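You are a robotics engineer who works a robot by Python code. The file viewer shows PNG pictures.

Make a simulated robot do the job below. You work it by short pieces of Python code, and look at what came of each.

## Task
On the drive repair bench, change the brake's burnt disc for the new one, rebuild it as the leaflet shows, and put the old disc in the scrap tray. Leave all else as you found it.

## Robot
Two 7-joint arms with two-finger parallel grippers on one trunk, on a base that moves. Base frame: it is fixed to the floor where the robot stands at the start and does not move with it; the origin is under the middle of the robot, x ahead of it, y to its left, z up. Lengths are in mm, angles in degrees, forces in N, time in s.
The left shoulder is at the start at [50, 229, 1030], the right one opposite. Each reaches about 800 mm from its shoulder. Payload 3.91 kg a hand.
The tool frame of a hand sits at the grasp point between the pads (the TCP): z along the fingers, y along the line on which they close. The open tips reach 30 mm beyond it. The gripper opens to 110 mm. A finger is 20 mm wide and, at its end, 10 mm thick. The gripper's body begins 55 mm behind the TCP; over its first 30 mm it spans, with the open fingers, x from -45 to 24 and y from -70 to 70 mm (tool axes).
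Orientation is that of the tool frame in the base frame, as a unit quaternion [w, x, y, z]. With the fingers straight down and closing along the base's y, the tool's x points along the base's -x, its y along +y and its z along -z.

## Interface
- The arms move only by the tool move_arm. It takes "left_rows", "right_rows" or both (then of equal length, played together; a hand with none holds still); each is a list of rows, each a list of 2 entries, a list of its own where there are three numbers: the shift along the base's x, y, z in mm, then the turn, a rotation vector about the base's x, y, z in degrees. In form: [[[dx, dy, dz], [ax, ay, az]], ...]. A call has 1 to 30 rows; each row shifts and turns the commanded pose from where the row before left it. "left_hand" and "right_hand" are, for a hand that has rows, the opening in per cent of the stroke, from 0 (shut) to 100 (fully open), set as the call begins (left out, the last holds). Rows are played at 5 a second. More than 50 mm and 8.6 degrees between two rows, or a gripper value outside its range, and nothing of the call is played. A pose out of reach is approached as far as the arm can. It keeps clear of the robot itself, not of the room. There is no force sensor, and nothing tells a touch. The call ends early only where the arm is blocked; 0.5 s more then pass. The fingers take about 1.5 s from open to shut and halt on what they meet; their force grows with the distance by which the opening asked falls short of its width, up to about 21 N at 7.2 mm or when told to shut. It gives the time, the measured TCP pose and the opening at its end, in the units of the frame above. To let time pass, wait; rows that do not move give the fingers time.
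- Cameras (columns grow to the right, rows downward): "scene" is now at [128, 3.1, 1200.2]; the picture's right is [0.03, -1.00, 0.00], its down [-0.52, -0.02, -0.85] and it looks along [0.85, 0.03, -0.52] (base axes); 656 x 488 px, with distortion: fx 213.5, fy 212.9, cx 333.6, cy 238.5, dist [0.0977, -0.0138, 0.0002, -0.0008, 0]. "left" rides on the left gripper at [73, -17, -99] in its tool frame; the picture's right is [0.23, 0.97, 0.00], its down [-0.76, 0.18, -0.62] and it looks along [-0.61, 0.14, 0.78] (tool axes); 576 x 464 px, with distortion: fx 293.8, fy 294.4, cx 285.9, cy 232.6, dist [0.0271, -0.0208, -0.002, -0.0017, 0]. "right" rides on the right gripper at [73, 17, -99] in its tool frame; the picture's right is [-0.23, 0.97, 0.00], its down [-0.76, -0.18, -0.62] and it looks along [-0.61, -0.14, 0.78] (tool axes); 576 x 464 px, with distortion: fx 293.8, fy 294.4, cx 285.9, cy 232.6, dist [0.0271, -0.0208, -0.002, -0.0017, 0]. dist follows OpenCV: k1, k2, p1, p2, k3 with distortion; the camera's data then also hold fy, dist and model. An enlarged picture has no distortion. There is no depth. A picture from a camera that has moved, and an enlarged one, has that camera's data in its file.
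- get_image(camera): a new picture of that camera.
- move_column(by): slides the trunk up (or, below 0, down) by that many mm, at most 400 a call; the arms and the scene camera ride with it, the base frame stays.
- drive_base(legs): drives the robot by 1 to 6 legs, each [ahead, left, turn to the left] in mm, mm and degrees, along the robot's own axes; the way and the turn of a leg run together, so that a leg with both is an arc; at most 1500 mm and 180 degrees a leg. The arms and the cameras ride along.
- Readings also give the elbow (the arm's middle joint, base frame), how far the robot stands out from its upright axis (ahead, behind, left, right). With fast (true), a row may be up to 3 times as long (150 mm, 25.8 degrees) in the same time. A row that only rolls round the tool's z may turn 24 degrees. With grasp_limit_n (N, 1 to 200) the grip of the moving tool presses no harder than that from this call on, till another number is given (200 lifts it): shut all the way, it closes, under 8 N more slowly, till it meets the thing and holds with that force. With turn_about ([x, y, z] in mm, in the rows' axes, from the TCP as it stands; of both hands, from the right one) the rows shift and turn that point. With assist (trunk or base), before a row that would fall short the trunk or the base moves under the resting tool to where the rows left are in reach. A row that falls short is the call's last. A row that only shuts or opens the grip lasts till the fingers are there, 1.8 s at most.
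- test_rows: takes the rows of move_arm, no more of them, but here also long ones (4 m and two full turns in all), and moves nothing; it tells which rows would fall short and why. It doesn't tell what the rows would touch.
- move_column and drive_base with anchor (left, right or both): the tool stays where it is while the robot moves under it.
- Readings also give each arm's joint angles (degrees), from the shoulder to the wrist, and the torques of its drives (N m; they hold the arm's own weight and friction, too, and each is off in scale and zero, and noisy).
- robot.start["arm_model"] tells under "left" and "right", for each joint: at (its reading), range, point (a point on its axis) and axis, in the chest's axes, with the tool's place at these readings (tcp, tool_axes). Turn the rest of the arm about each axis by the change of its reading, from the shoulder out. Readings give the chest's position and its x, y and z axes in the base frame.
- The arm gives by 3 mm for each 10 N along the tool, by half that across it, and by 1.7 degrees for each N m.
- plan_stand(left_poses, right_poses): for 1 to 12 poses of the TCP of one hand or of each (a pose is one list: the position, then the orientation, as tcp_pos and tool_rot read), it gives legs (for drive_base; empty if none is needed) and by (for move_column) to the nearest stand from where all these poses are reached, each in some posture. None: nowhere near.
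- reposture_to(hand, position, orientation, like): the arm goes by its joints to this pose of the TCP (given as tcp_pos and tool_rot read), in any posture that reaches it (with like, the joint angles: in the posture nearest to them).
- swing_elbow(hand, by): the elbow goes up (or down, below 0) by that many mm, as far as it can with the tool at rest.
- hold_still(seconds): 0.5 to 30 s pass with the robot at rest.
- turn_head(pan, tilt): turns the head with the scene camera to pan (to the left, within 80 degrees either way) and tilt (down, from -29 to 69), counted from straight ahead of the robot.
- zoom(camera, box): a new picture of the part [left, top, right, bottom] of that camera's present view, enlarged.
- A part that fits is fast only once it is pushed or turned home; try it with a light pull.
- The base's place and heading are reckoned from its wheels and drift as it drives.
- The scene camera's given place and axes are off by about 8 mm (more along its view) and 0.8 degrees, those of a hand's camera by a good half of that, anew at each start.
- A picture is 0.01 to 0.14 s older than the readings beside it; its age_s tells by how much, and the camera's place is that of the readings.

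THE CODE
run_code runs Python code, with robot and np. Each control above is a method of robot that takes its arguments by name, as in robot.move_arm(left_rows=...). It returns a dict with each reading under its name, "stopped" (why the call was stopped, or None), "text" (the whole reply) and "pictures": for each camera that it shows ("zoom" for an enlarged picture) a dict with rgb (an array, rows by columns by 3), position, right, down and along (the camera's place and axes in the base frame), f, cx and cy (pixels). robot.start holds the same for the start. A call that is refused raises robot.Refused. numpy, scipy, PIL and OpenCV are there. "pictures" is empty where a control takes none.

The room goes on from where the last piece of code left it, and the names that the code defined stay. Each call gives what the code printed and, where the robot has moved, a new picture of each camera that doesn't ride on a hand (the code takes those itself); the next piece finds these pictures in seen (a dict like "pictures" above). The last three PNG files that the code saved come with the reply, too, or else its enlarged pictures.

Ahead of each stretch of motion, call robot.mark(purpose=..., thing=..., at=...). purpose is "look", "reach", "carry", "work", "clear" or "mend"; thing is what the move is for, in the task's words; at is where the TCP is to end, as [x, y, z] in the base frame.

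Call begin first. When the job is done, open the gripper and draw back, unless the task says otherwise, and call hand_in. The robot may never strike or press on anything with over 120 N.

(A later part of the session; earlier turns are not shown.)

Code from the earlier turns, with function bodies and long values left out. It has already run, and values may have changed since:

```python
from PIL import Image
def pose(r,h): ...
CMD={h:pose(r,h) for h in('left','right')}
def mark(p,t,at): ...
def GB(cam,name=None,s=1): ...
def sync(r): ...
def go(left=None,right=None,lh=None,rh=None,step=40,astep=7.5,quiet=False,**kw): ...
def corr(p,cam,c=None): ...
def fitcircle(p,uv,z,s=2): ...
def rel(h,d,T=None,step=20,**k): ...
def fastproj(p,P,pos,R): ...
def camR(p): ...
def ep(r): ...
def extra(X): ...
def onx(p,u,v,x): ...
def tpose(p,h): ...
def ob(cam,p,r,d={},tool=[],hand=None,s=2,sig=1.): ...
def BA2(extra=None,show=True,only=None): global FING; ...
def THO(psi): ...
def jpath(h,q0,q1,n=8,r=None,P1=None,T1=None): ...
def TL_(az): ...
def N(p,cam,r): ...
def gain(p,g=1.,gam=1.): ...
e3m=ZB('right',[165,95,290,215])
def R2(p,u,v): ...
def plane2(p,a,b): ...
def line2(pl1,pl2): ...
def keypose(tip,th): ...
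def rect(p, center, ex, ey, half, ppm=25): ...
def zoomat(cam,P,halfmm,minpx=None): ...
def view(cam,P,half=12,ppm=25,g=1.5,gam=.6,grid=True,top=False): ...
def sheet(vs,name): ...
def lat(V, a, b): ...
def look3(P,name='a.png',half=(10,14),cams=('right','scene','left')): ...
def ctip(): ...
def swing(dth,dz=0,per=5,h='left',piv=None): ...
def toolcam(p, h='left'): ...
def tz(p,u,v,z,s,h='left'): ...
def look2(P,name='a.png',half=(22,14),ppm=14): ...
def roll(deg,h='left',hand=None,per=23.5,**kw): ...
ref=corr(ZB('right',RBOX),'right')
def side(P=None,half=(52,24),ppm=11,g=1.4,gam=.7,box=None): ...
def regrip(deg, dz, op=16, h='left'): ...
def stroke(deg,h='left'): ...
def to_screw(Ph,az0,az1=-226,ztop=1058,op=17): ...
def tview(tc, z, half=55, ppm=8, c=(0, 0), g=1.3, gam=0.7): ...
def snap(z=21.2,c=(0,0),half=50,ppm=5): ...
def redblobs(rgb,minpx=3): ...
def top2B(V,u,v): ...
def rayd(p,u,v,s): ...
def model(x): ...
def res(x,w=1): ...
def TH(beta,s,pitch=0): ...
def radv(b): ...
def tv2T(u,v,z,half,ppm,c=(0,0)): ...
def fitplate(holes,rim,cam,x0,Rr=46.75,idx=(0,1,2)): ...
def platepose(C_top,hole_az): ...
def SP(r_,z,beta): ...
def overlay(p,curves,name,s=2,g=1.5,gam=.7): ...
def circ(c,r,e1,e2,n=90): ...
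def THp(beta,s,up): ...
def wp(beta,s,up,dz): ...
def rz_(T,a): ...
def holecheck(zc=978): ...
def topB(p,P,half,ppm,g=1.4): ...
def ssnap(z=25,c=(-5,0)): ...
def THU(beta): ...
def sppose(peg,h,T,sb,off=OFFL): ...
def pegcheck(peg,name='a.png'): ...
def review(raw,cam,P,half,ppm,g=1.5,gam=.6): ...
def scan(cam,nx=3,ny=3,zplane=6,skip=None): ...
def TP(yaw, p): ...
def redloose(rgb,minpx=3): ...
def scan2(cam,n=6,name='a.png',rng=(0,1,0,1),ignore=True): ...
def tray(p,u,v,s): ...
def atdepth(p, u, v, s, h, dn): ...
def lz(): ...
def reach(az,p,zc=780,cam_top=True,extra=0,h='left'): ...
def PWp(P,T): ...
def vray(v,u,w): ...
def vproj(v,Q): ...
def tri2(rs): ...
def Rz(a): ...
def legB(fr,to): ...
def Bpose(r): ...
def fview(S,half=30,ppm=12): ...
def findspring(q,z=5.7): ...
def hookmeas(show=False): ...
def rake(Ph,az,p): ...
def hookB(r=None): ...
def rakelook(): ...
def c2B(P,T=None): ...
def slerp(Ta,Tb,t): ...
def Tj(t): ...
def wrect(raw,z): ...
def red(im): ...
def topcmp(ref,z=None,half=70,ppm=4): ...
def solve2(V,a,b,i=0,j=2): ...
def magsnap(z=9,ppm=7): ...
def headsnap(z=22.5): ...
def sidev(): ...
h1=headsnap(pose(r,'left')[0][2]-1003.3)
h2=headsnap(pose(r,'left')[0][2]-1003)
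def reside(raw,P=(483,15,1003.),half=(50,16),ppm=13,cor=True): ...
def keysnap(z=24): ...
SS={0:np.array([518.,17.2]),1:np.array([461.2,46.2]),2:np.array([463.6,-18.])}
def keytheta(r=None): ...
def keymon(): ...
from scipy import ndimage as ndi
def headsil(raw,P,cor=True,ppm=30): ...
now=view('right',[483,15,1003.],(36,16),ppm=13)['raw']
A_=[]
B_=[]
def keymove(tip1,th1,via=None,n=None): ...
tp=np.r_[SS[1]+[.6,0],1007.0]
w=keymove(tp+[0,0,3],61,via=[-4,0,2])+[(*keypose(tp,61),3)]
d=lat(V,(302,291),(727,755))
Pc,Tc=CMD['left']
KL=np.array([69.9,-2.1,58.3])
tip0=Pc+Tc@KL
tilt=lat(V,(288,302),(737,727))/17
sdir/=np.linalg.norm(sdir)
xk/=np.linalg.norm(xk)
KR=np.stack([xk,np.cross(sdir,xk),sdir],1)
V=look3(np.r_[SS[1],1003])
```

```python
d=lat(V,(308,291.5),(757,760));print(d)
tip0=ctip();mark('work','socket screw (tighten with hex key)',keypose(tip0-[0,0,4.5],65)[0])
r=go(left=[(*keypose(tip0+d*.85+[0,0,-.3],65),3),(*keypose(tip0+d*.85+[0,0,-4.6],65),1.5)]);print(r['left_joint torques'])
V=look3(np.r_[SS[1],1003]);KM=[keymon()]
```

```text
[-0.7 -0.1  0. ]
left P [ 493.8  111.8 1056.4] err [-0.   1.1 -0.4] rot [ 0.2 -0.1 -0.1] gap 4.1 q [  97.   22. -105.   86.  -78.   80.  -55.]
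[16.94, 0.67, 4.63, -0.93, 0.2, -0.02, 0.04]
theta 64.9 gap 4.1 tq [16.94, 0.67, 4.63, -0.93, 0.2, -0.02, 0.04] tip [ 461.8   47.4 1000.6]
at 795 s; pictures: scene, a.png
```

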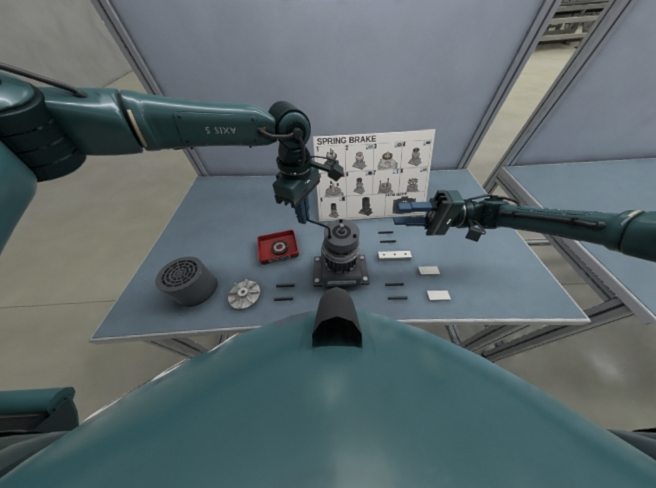

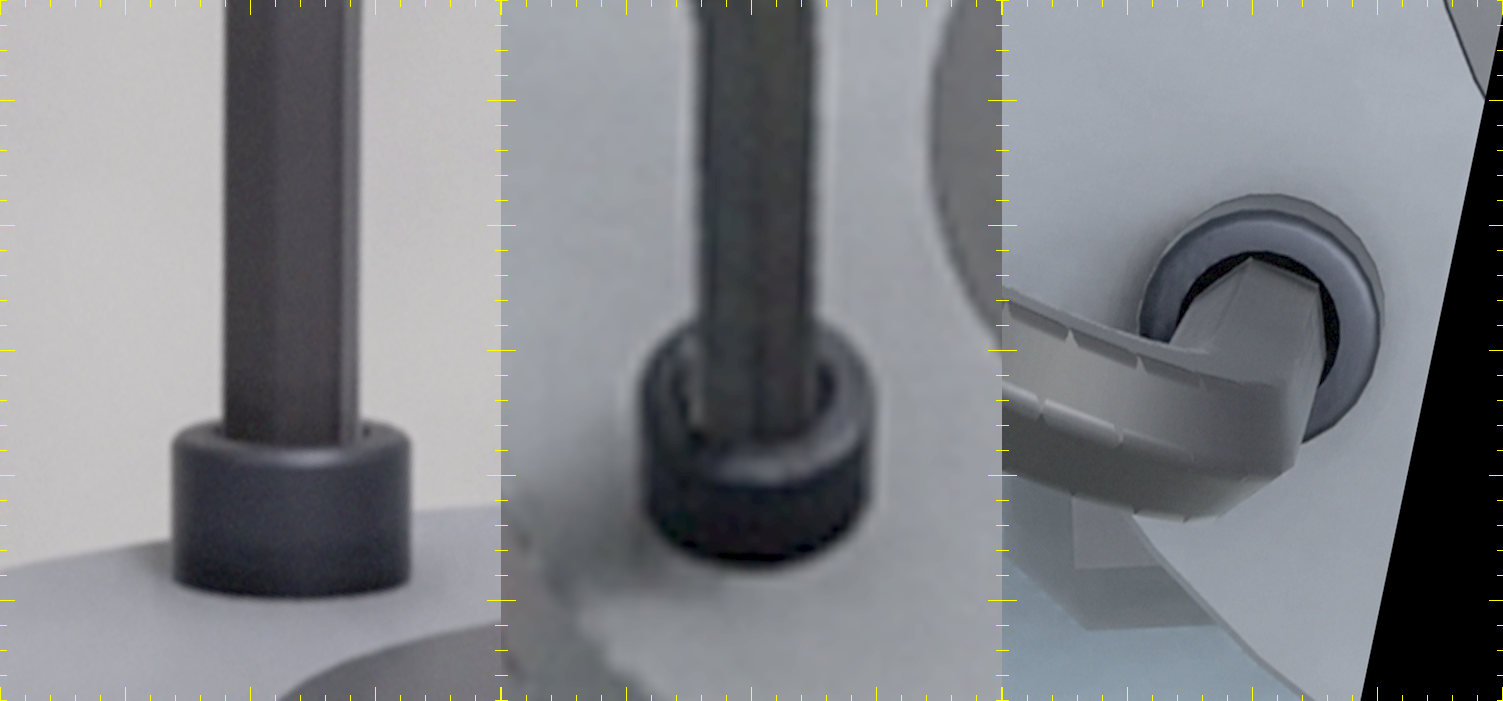

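```python
r=swing(-8,dz=-.9,per=4)
r=swing(-42,per=4.2);KM.append(keymon())
sheet(KM+[view('right',np.r_[SS[1],1012],(12,21),ppm=18)],'a.png')
```

```text
left P [ 502.6  106.6 1056.3] err [0.1 1.  0.4] rot [-0.2  0.2 -0.1] gap 4.1 q [  97.   21. -104.   82.  -78.   82.  -64.]
 torq [15.96, 1.71, 4.38, -0.58, -0.15, 0.08, -0.08]
left P [ 532.2   64.4 1055.9] err [0.2 1.4 0. ] rot [0.3 0.2 0.1] gap 4.0 q [  94.    9. -102.   68.  -81.   86. -108.]
 torq [18.14, 1.12, 4.77, -0.34, -0.27, -0.75, -0.25]
theta 15.1 gap 4.0 tq [18.14, 1.12, 4.77, -0.34, -0.27, -0.75, -0.25] tip [ 461.9   47.5 1000.5]
at 798 s; pictures: scene, a.png
```

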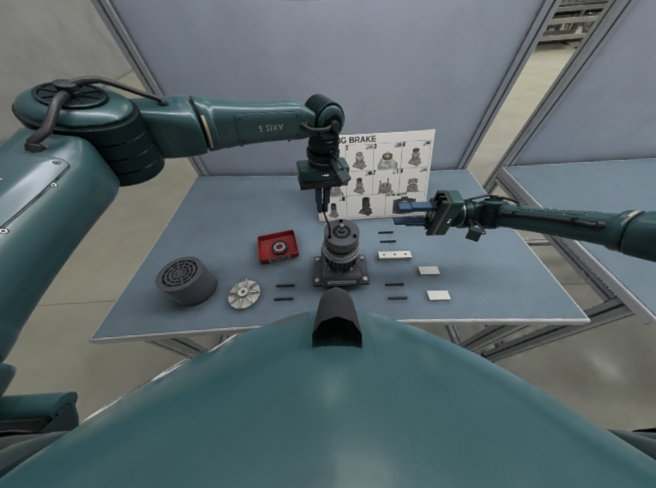

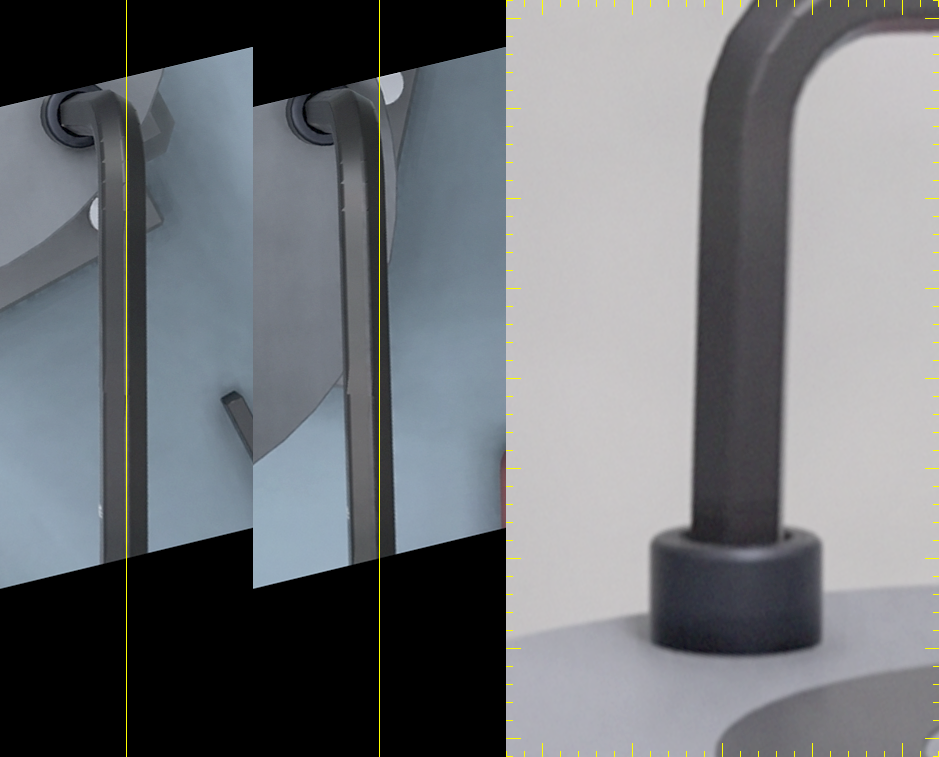

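```python
r=swing(-23,per=2.6);KM.append(keymon())
sheet(KM+[view('right',np.r_[SS[1],1012],(12,21),ppm=18)],'a.png')
```

```text
left P [ 533.2   38.2 1055.4] err [ 0.2  3.9 -0.5] rot [ 0.3 -0.1  0.6] gap 4.9 q [  94.    5. -101.   64.  -83.   86. -129.]
 torq [18.19, -1.58, 5.53, 1.35, 0.71, -0.89, -0.39]
theta -7.4 gap 4.9 tq [18.19, -1.58, 5.53, 1.35, 0.71, -0.89, -0.39] tip [462.   49.5 999.8]
at 800 s; pictures: scene, a.png
```

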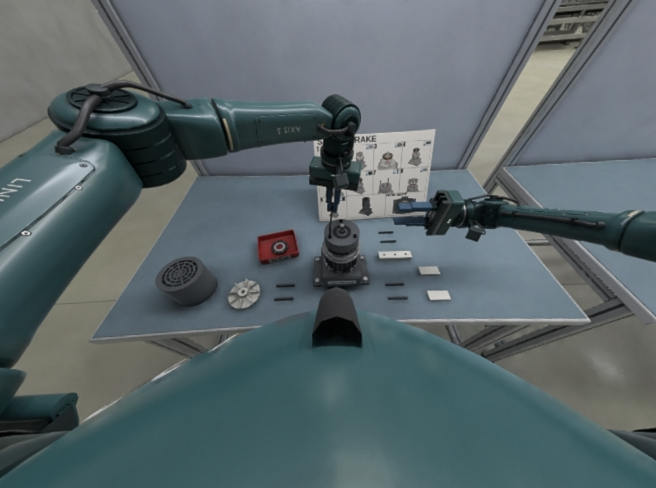

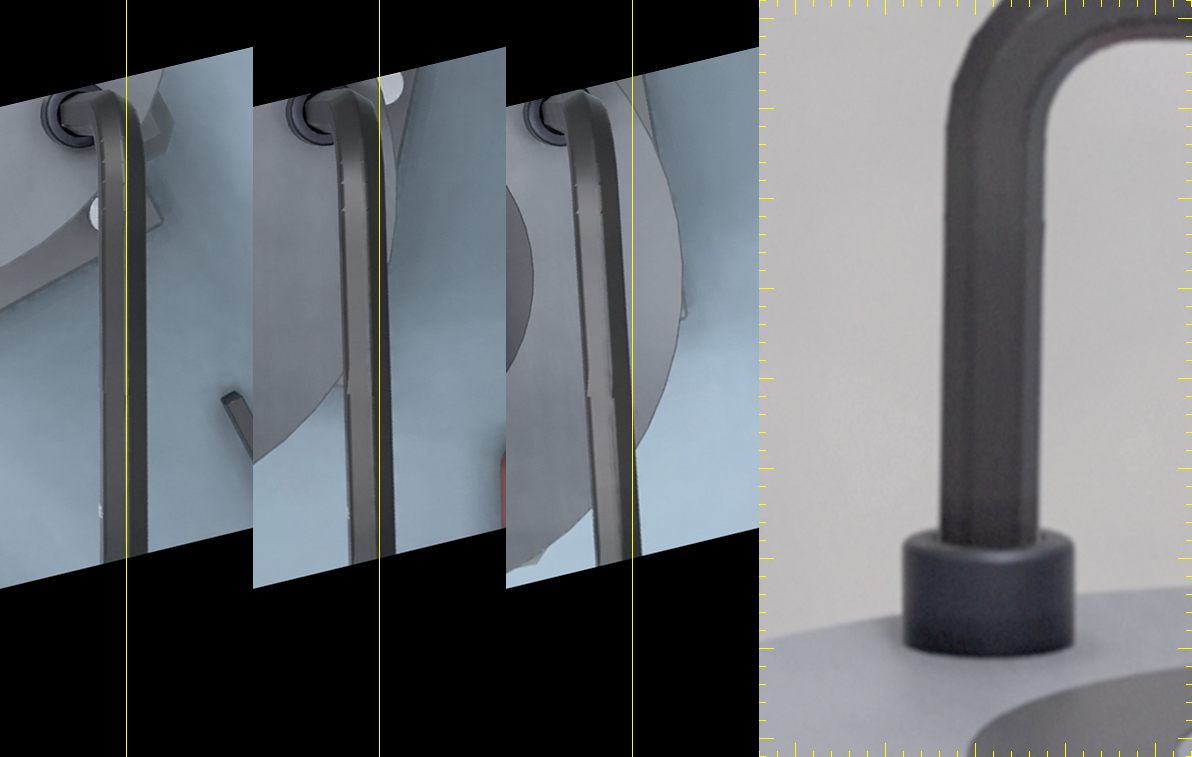

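```python
r=swing(7.5,per=2.6);KM.append(keymon())
r=rel('left',[0,0,13],step=4);KM.append(keymon())
tb=pose(r,'left');tb=tb[0]+tb[1]@KL
sheet(KM[-2:]+[view('left',np.r_[SS[1],1003],(12,14),ppm=25,top=True),view('right',tb+[0,0,3],(10,14)),view('scene',tb+[0,0,3],(7,14))],'a.png')
```

```text
left P [ 533.2   44.7 1054.6] err [-0.7  1.1 -1.3] rot [-0.3 -0.1 -0.1] gap 3.9 q [  94.    6. -101.   65.  -82.   86. -123.]
 torq [16.46, 0.27, 3.56, -0.08, 0.44, 0.56, 0.01]
theta -0.6 gap 3.9 tq [16.46, 0.27, 3.56, -0.08, 0.44, 0.56, 0.01] tip [461.2  46.9 999. ]
left P [ 535.    44.9 1067.4] err [ 1.1  1.2 -1.5] rot [-0.1  0.1 -0.2] gap 4.0 q [  95.    6. -100.   65.  -82.   87. -123.]
theta -0.7 gap 4.0 tq [18.58, 1.12, 4.32, -0.97, 0.16, 0.04, 0.05] tip [ 462.8   47.4 1012. ]
at 802 s; pictures: scene, a.png
```

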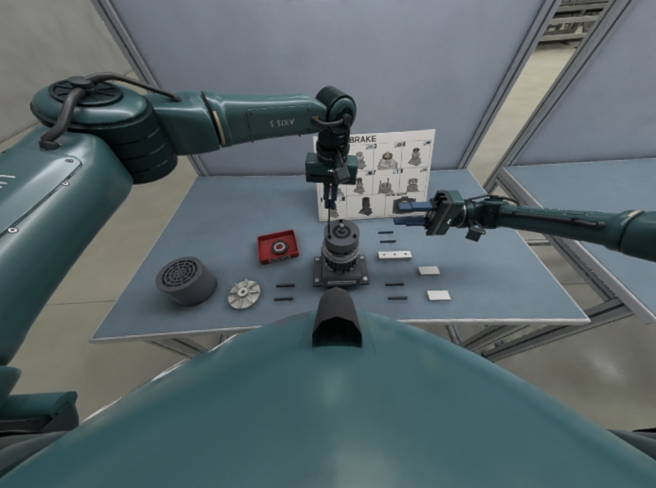

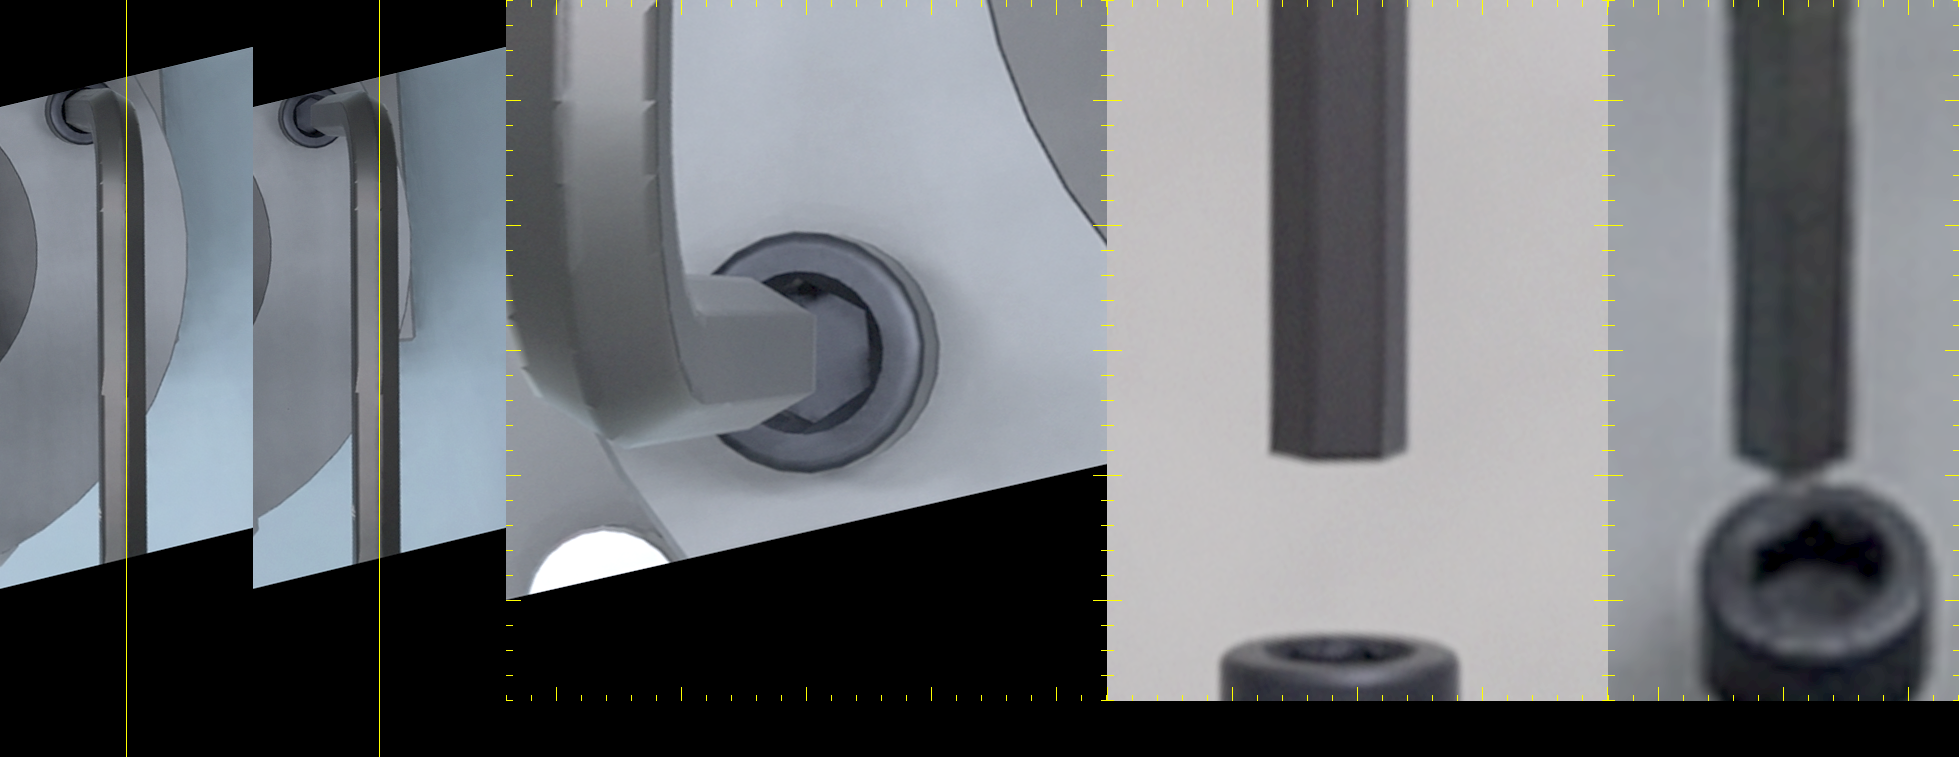

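```python
tp=np.r_[SS[0]+[.5,0],1007.5]
mark('carry','hex key into screw',keypose(tp-[0,0,8],113)[0])
w=keymove(tp+[0,0,4],113,via=[4,8,2])+[(*keypose(tp,113),3)]
r=go(left=w,astep=8.5)
V=look3(np.r_[SS[0],1003])
```

```text
left P [ 490.8   84.2 1061.5] err [-1.1 -0.1 -1.5] rot [ 0.1 -0.2 -0.1] gap 4.0 q [ 100.   20. -107.   86.  -76.   76.   -5.]
at 805 s; pictures: scene, a.png
```

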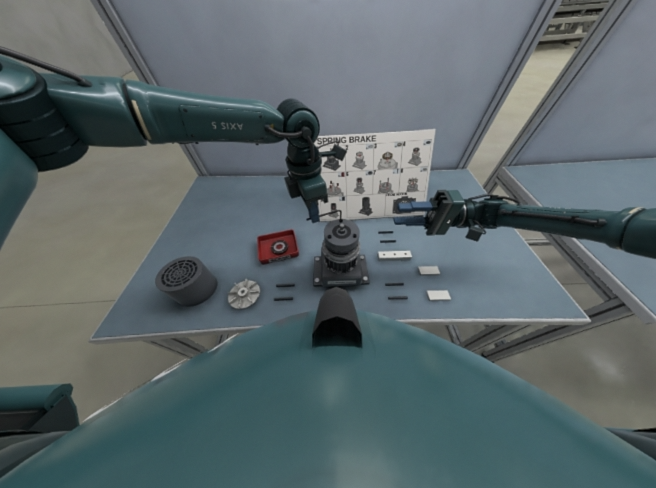

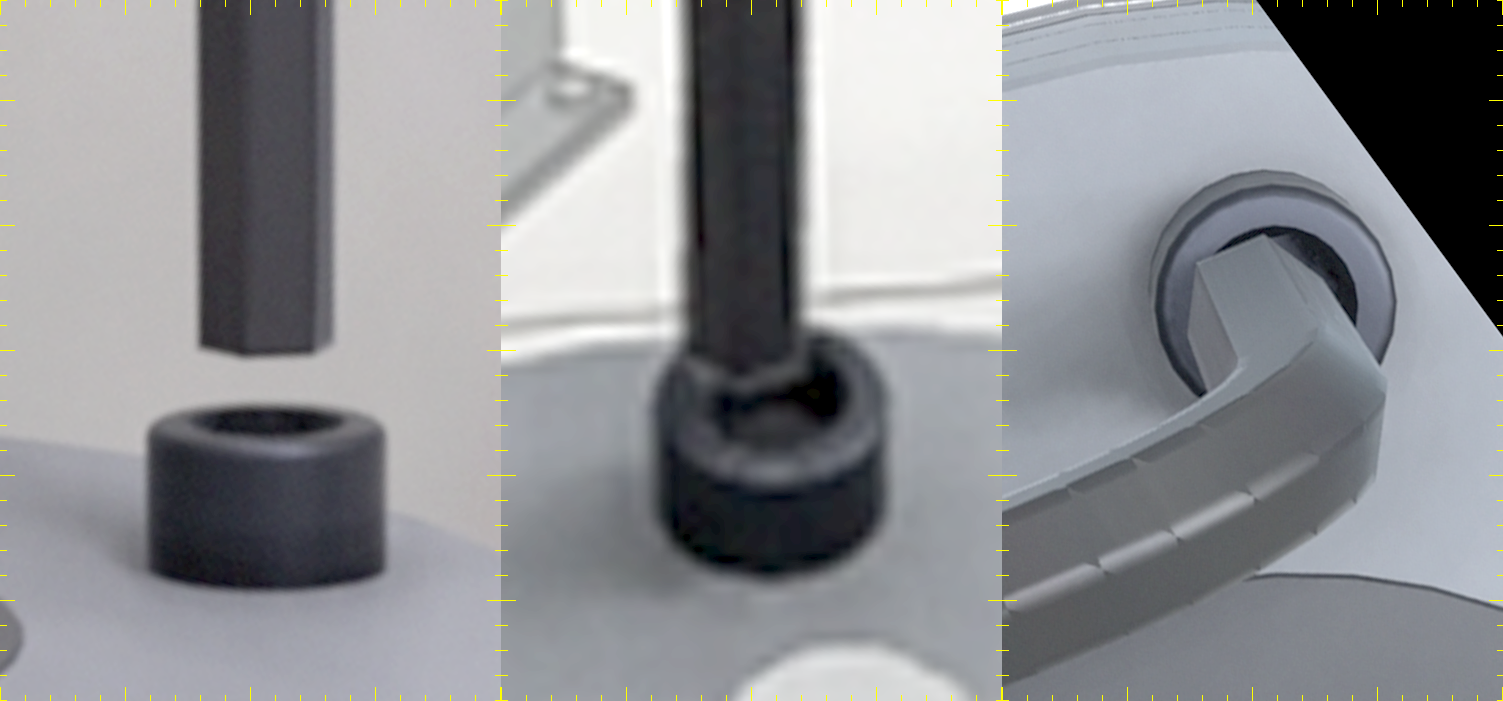

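```python
d=lat(V,(266,267),(745,771));print(d)
r=rel('left',d*.85+[0,0,-2.0],step=3)
V=look3(np.r_[SS[0],1003])
```

```text
[-0.3 -1.   0. ]
left P [ 490.2   83.3 1058.2] err [-1.4 -0.1 -2.8] rot [ 0.1 -0.2 -0.2] gap 4.0 q [ 100.   20. -107.   86.  -76.   75.   -5.]
at 806 s; pictures: scene, a.png
```

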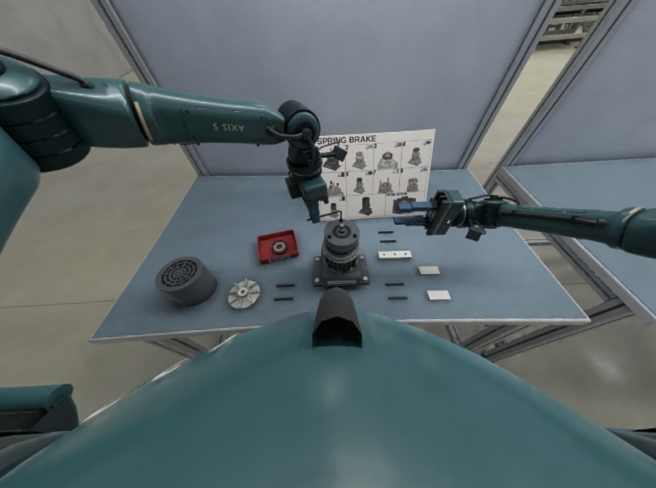

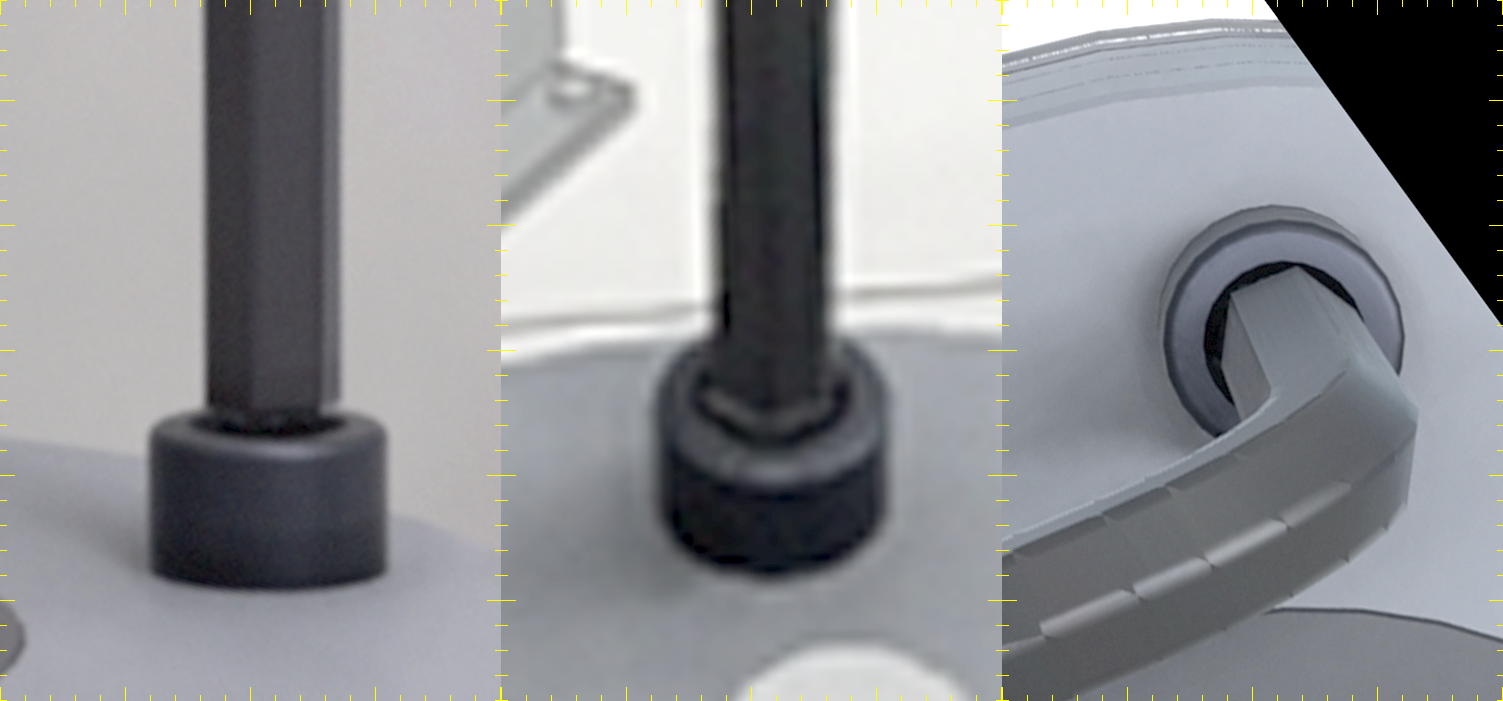

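```python
mark('work','socket screw (tighten with hex key)',CMD['left'][0]-[0,0,4.6])
r=rel('left',[-.15,.1,-4.6],step=1.6);print(r['left_joint torques'])
V=look3(np.r_[SS[0],1003]);KM=[keymon()]
```

```text
left P [ 491.1   85.2 1056.9] err [-0.3  1.8  0.5] rot [-0.3 -0.  -0.1] gap 4.0 q [  99.   20. -107.   86.  -76.   75.   -5.]
[15.45, 0.7, 5.09, -0.79, 0.28, -0.09, -0.01]
theta 112.9 gap 4.0 tq [15.45, 0.7, 5.09, -0.79, 0.28, -0.09, -0.01] tip [ 517.7   17.9 1001.7]
at 807 s; pictures: scene, a.png
```

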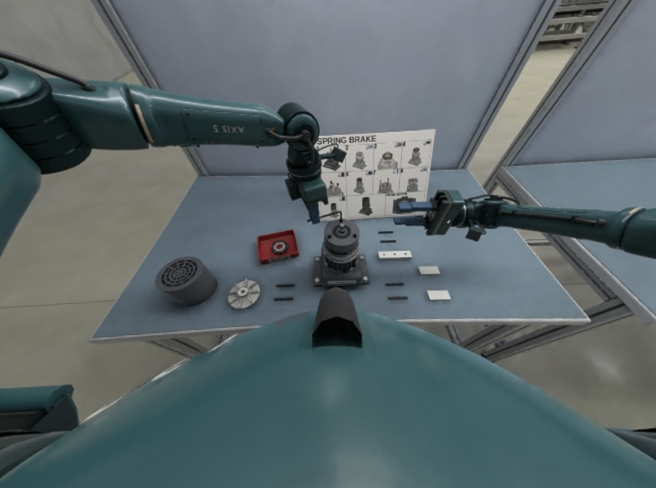

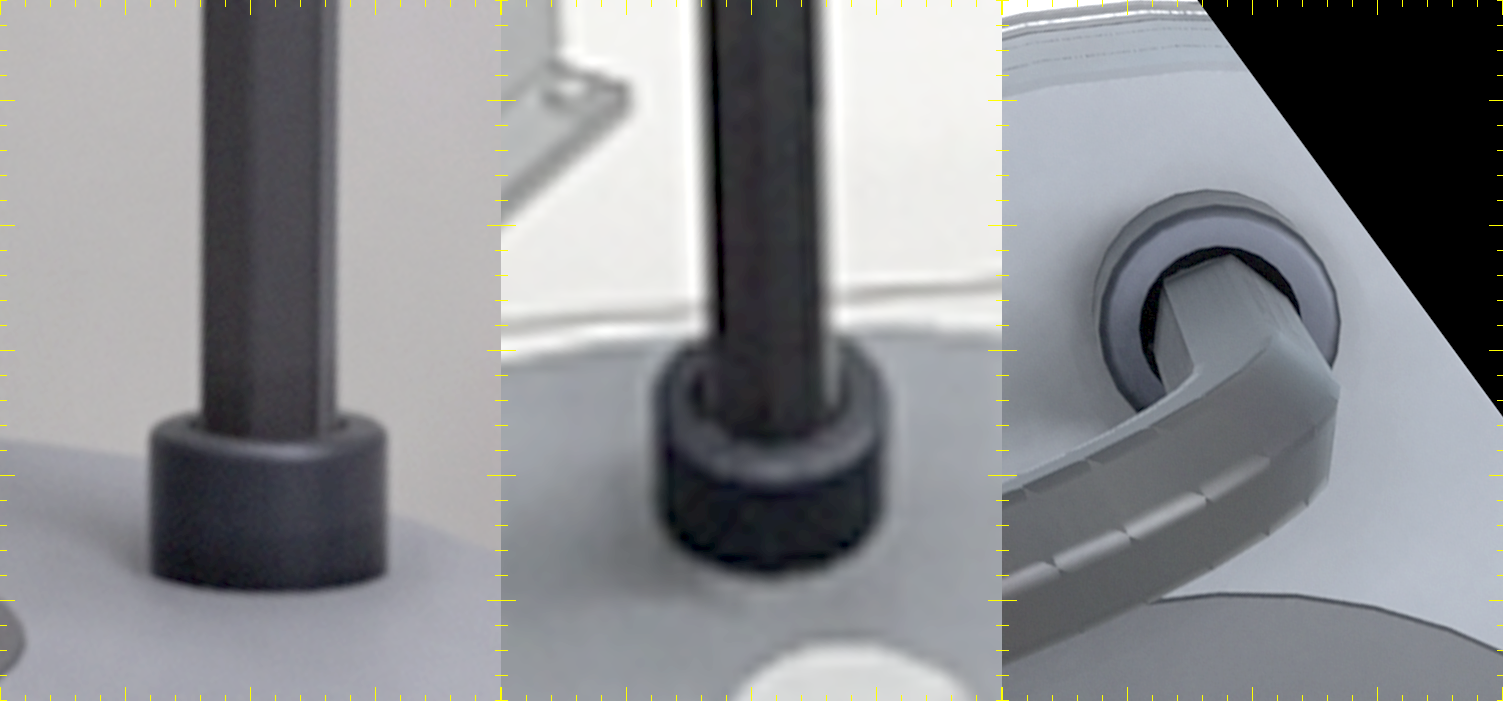

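```python
v=view('left',np.r_[SS[0],1003],(7,7),ppm=60,top=True,g=3,gam=.6)
v2=view('scene',np.r_[SS[0],1003],(7,7),ppm=60,top=True,g=3,gam=.6)
sheet([v,v2],'a.png')
# the same head as seen earlier, with nothing in it
def retop(raw,cam,P,half=7,ppm=50,g=3):
    p=corr(raw,cam);p.pop('_R',None);return dict(I=Image.fromarray((np.clip(rect(p,np.array(P,float),np.array([0,-1.,0]),np.array([1.,0,0]),half,ppm)/255.*g,0,1)**.6*255).astype(np.uint8)))
sheet([retop(h2['raw'],'left',np.r_[SS[0],1003]),retop(h1['raw'],'left',np.r_[SS[0],1003.3]),view('right',np.r_[SS[0],1022],(22,22),ppm=14)],'b.png')
```

```text
at 807 s; pictures: a.png
```

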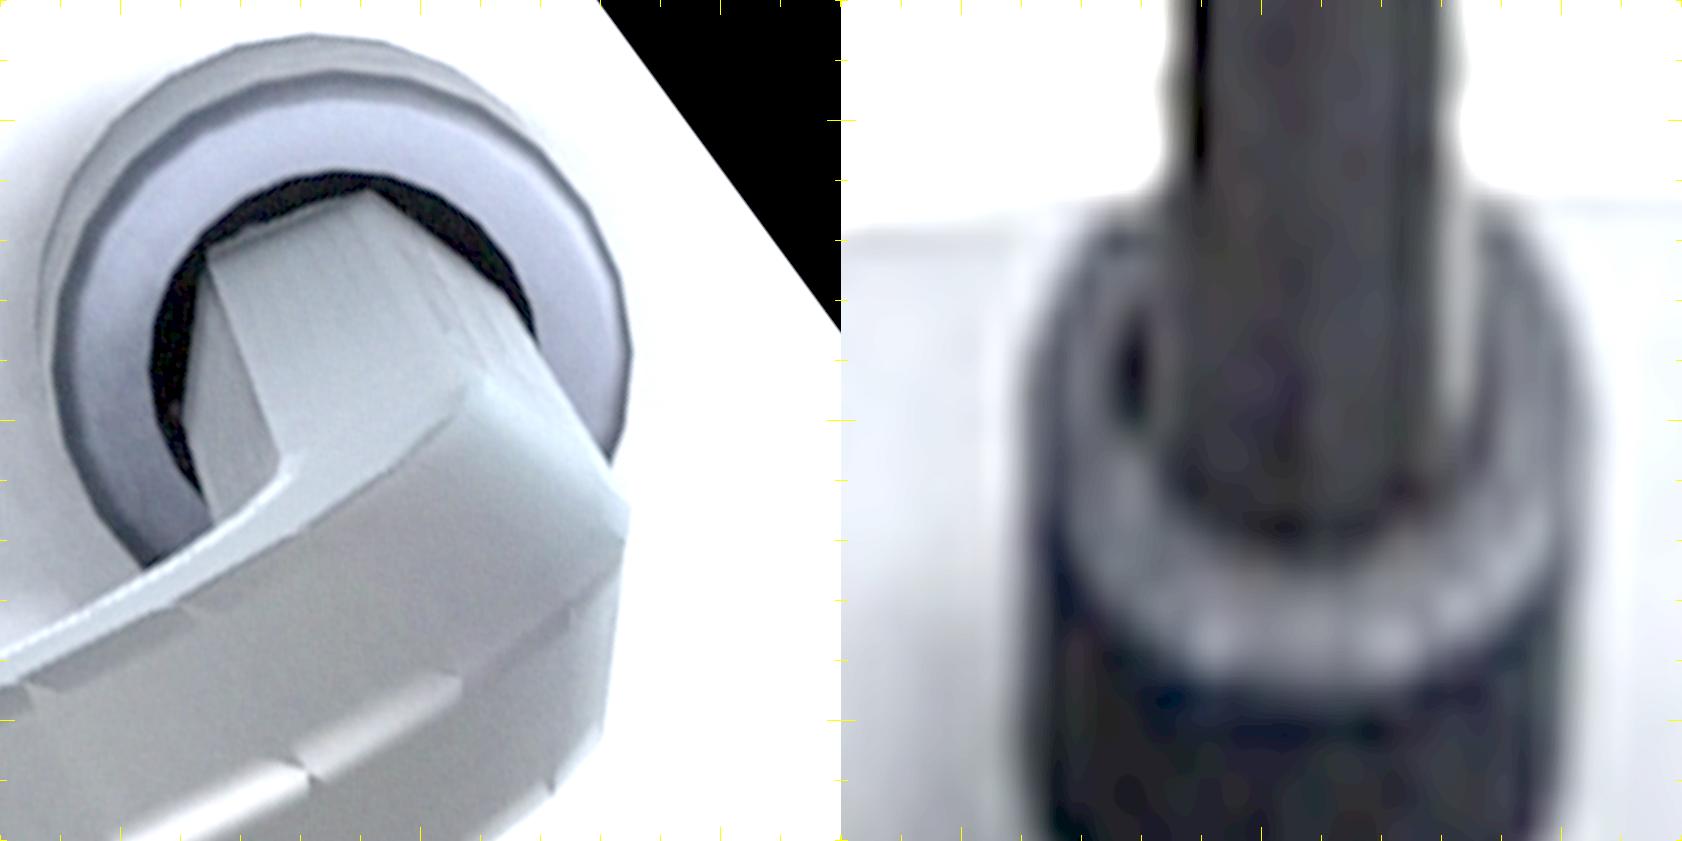

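```python
v=view('scene',np.r_[SS[0],1018],(30,24),ppm=16);v2=view('right',np.r_[SS[0],1018],(22,24),ppm=16)
sheet([v,v2],'b.png');print(v['d'],v2['d'])
```

```text
[ 0.7 -0.  -0.7] [ 0.3  0.9 -0.1]
at 807 s; pictures: b.png
```

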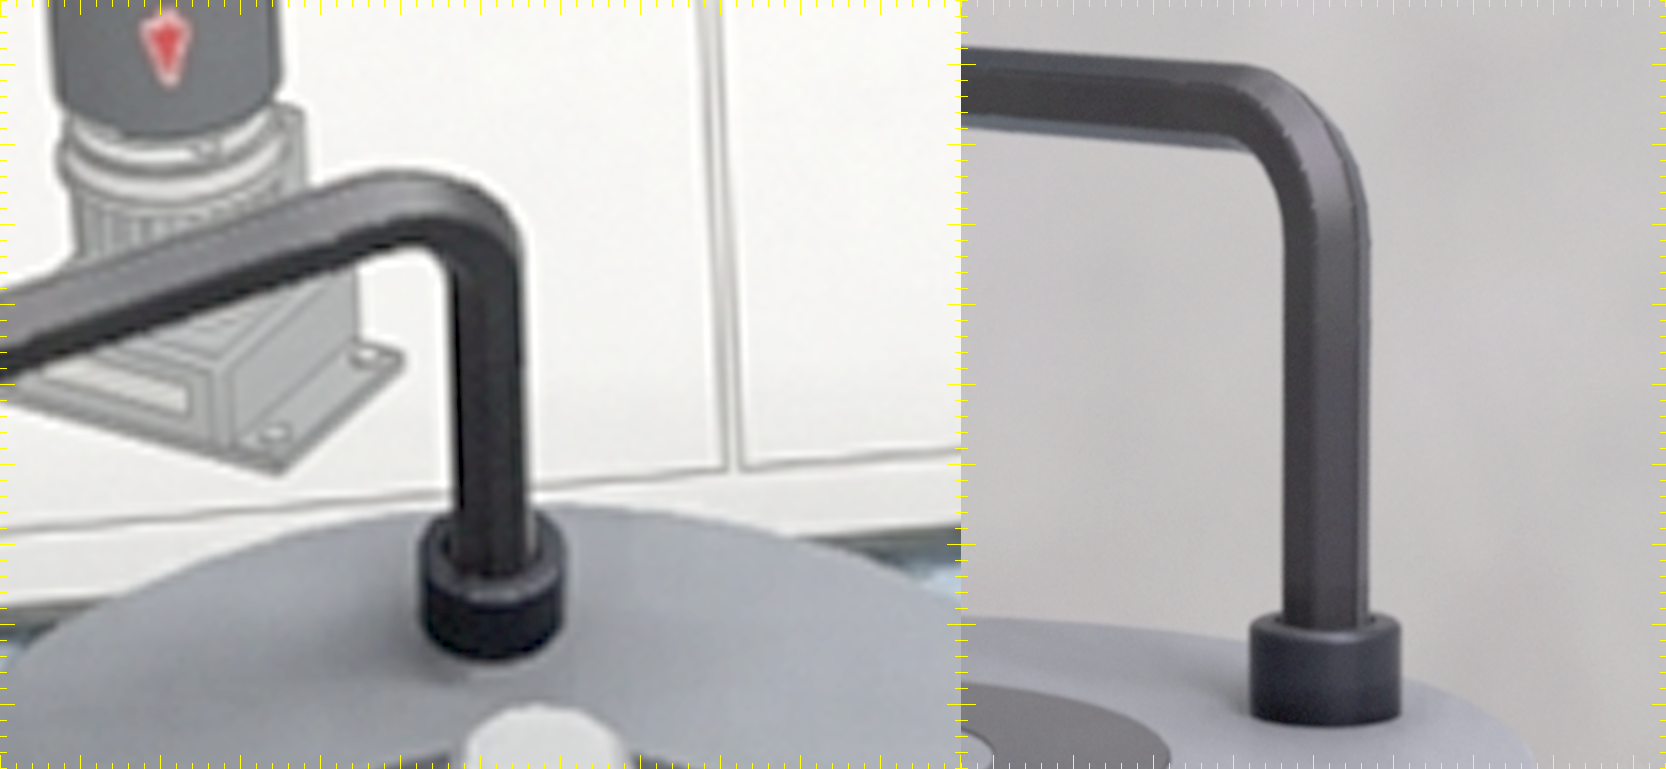

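```python
sheet([retop(h2['raw'],'left',np.r_[SS[0],1003],ppm=45),retop(V[2]['raw'],'left',np.r_[SS[0],1003],ppm=45)],'a.png')
full=GB('left');Image.fromarray(full['rgb']).resize((1152,928),Image.LANCZOS).save('b.png')
```

```text
at 807 s; pictures: a.png, b.png
```

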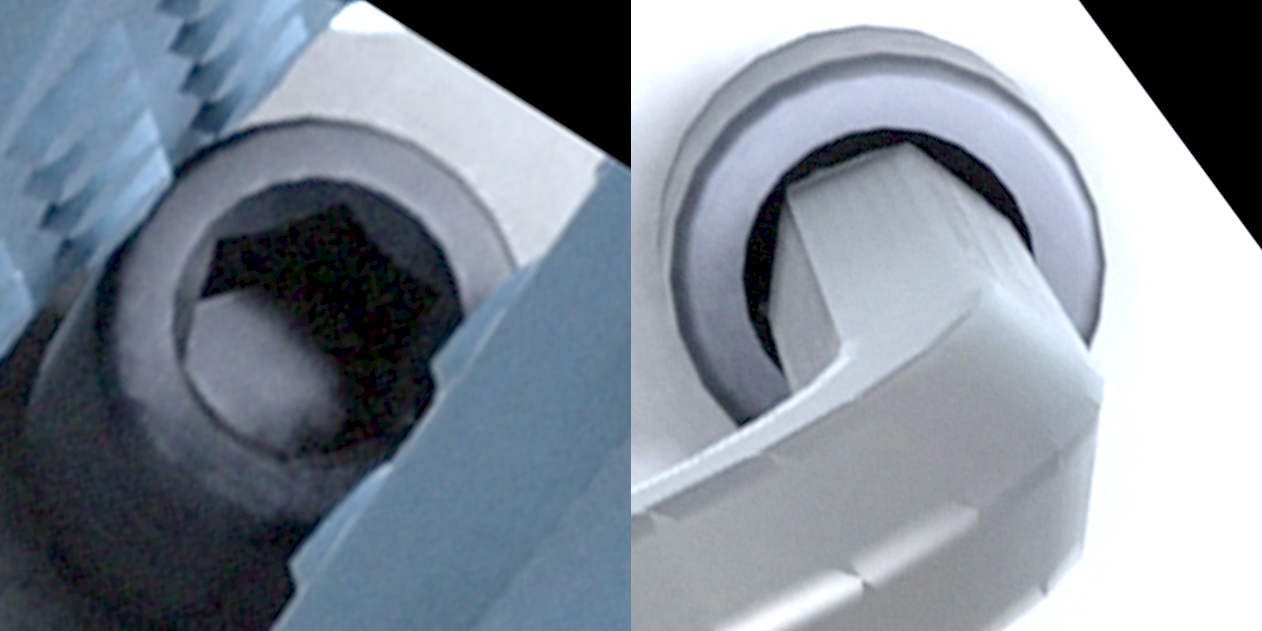

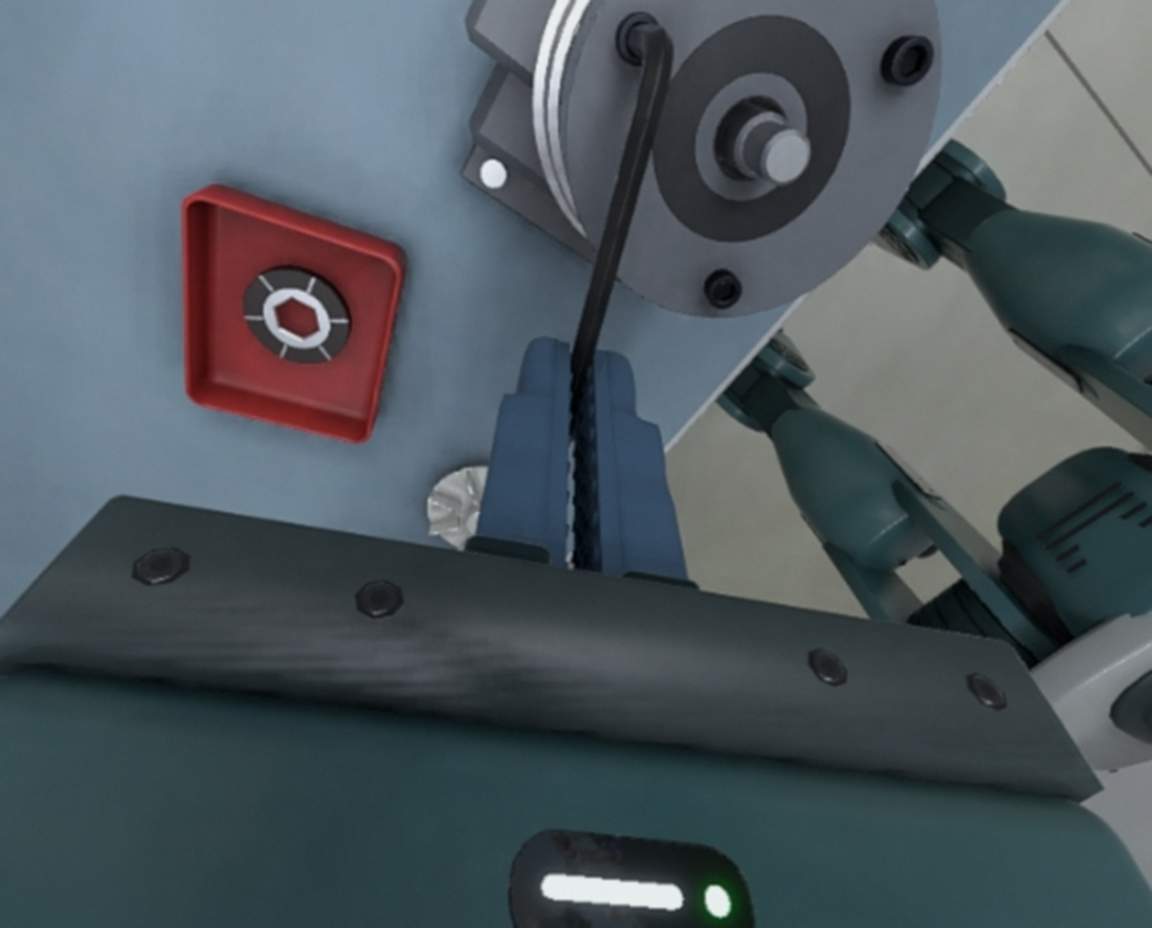

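```python
r=swing(-6,dz=-.3,per=2);KM.append(keymon())
v2=view('right',np.r_[SS[0],1018],(22,24),ppm=16);v=view('left',np.r_[SS[0],1003],(7,7),ppm=45,top=True,g=3,gam=.6)
sheet([v,v2],'b.png')
```

```text
left P [ 500.7   85.9 1054.6] err [ 2.1  0.  -1.5] rot [0.  0.3 0.1] gap 3.9 q [  98.   20. -106.   84.  -76.   76.  -12.]
 torq [16.72, 0.75, 4.75, 0.14, 0.43, 0.16, 0.05]
theta 107.1 gap 3.9 tq [16.72, 0.75, 4.75, 0.14, 0.43, 0.16, 0.05] tip [520.   16.5 999. ]
at 808 s; pictures: scene, b.png
```

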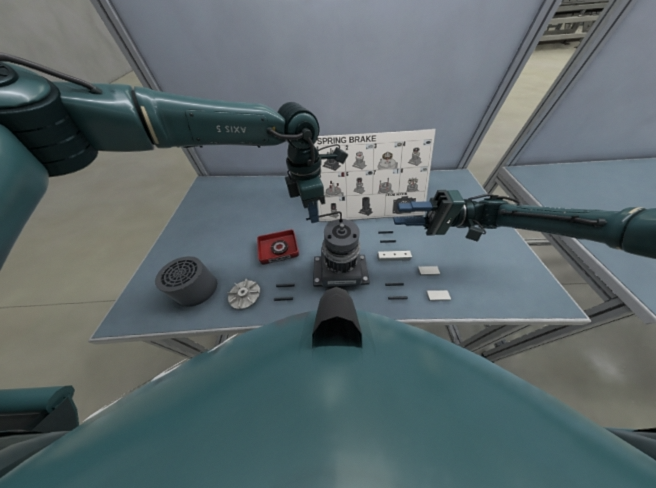

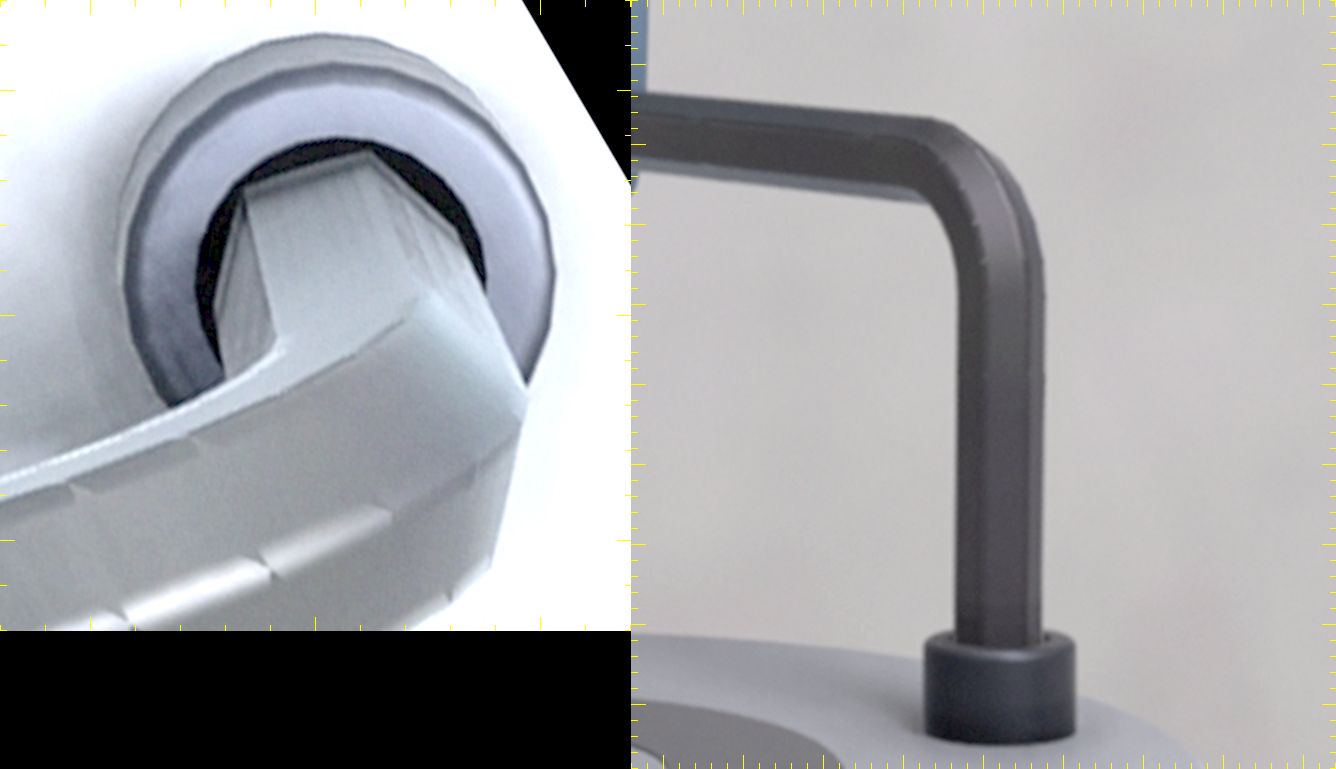

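```python
r=swing(-32,per=4);KM.append(keymon())
sheet(KM+[view('right',np.r_[SS[0],1012],(12,21),ppm=18)],'a.png')
```

```text
left P [ 537.7   85.7 1055. ] err [-0.7  0.  -1.1] rot [ 0.3  0.2 -0.1] gap 3.9 q [  95.   14. -104.   69.  -77.   82.  -52.]
 torq [18.67, -0.64, 4.73, -1.24, 0.12, -0.74, -0.25]
theta 74.9 gap 3.9 tq [18.67, -0.64, 4.73, -1.24, 0.12, -0.74, -0.25] tip [517.1  16.8 999.2]
at 810 s; pictures: scene, a.png
```

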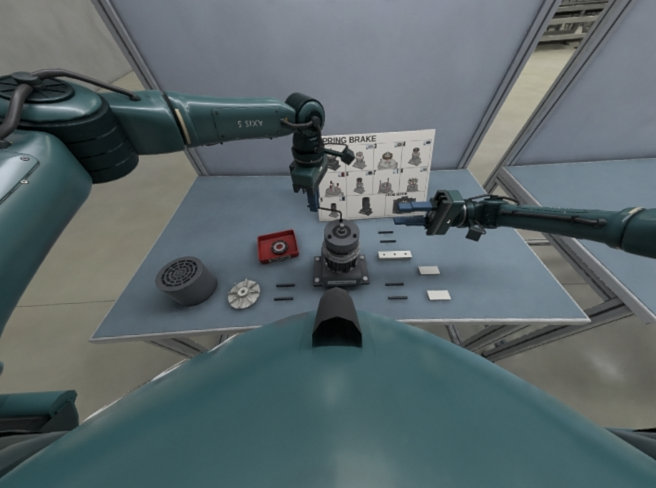

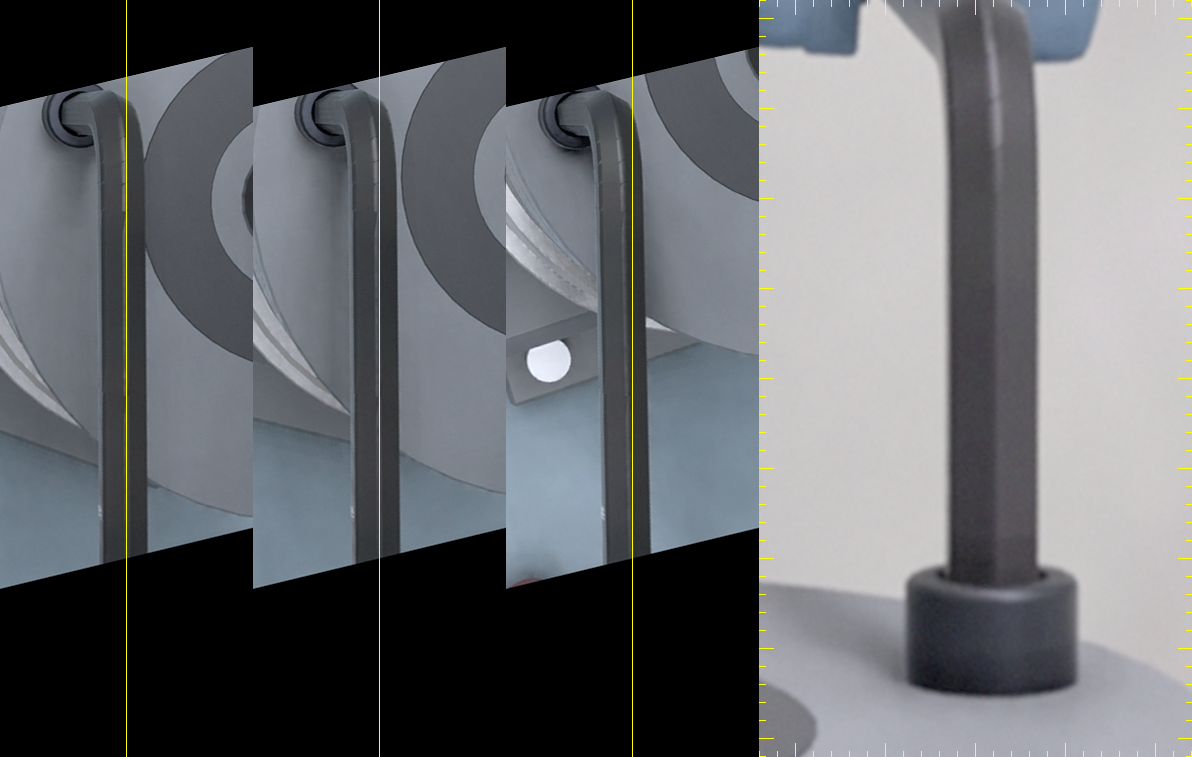

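```python
r=swing(-23,per=2.6);KM.append(keymon())
sheet(KM+[view('right',np.r_[SS[0],1012],(12,21),ppm=18)],'a.png')
```

```text
left P [ 562.3   73.6 1055.7] err [-1.6  1.3 -0.4] rot [0.  0.3 0.4] gap 4.0 q [  94.    7. -102.   57.  -78.   85.  -79.]
 torq [19.24, -0.03, 4.7, -0.94, -0.23, -0.84, -0.28]
theta 52.4 gap 4.0 tq [19.24, -0.03, 4.7, -0.94, -0.23, -0.84, -0.28] tip [ 516.7   17.4 1000.4]
at 812 s; pictures: scene, a.png
```

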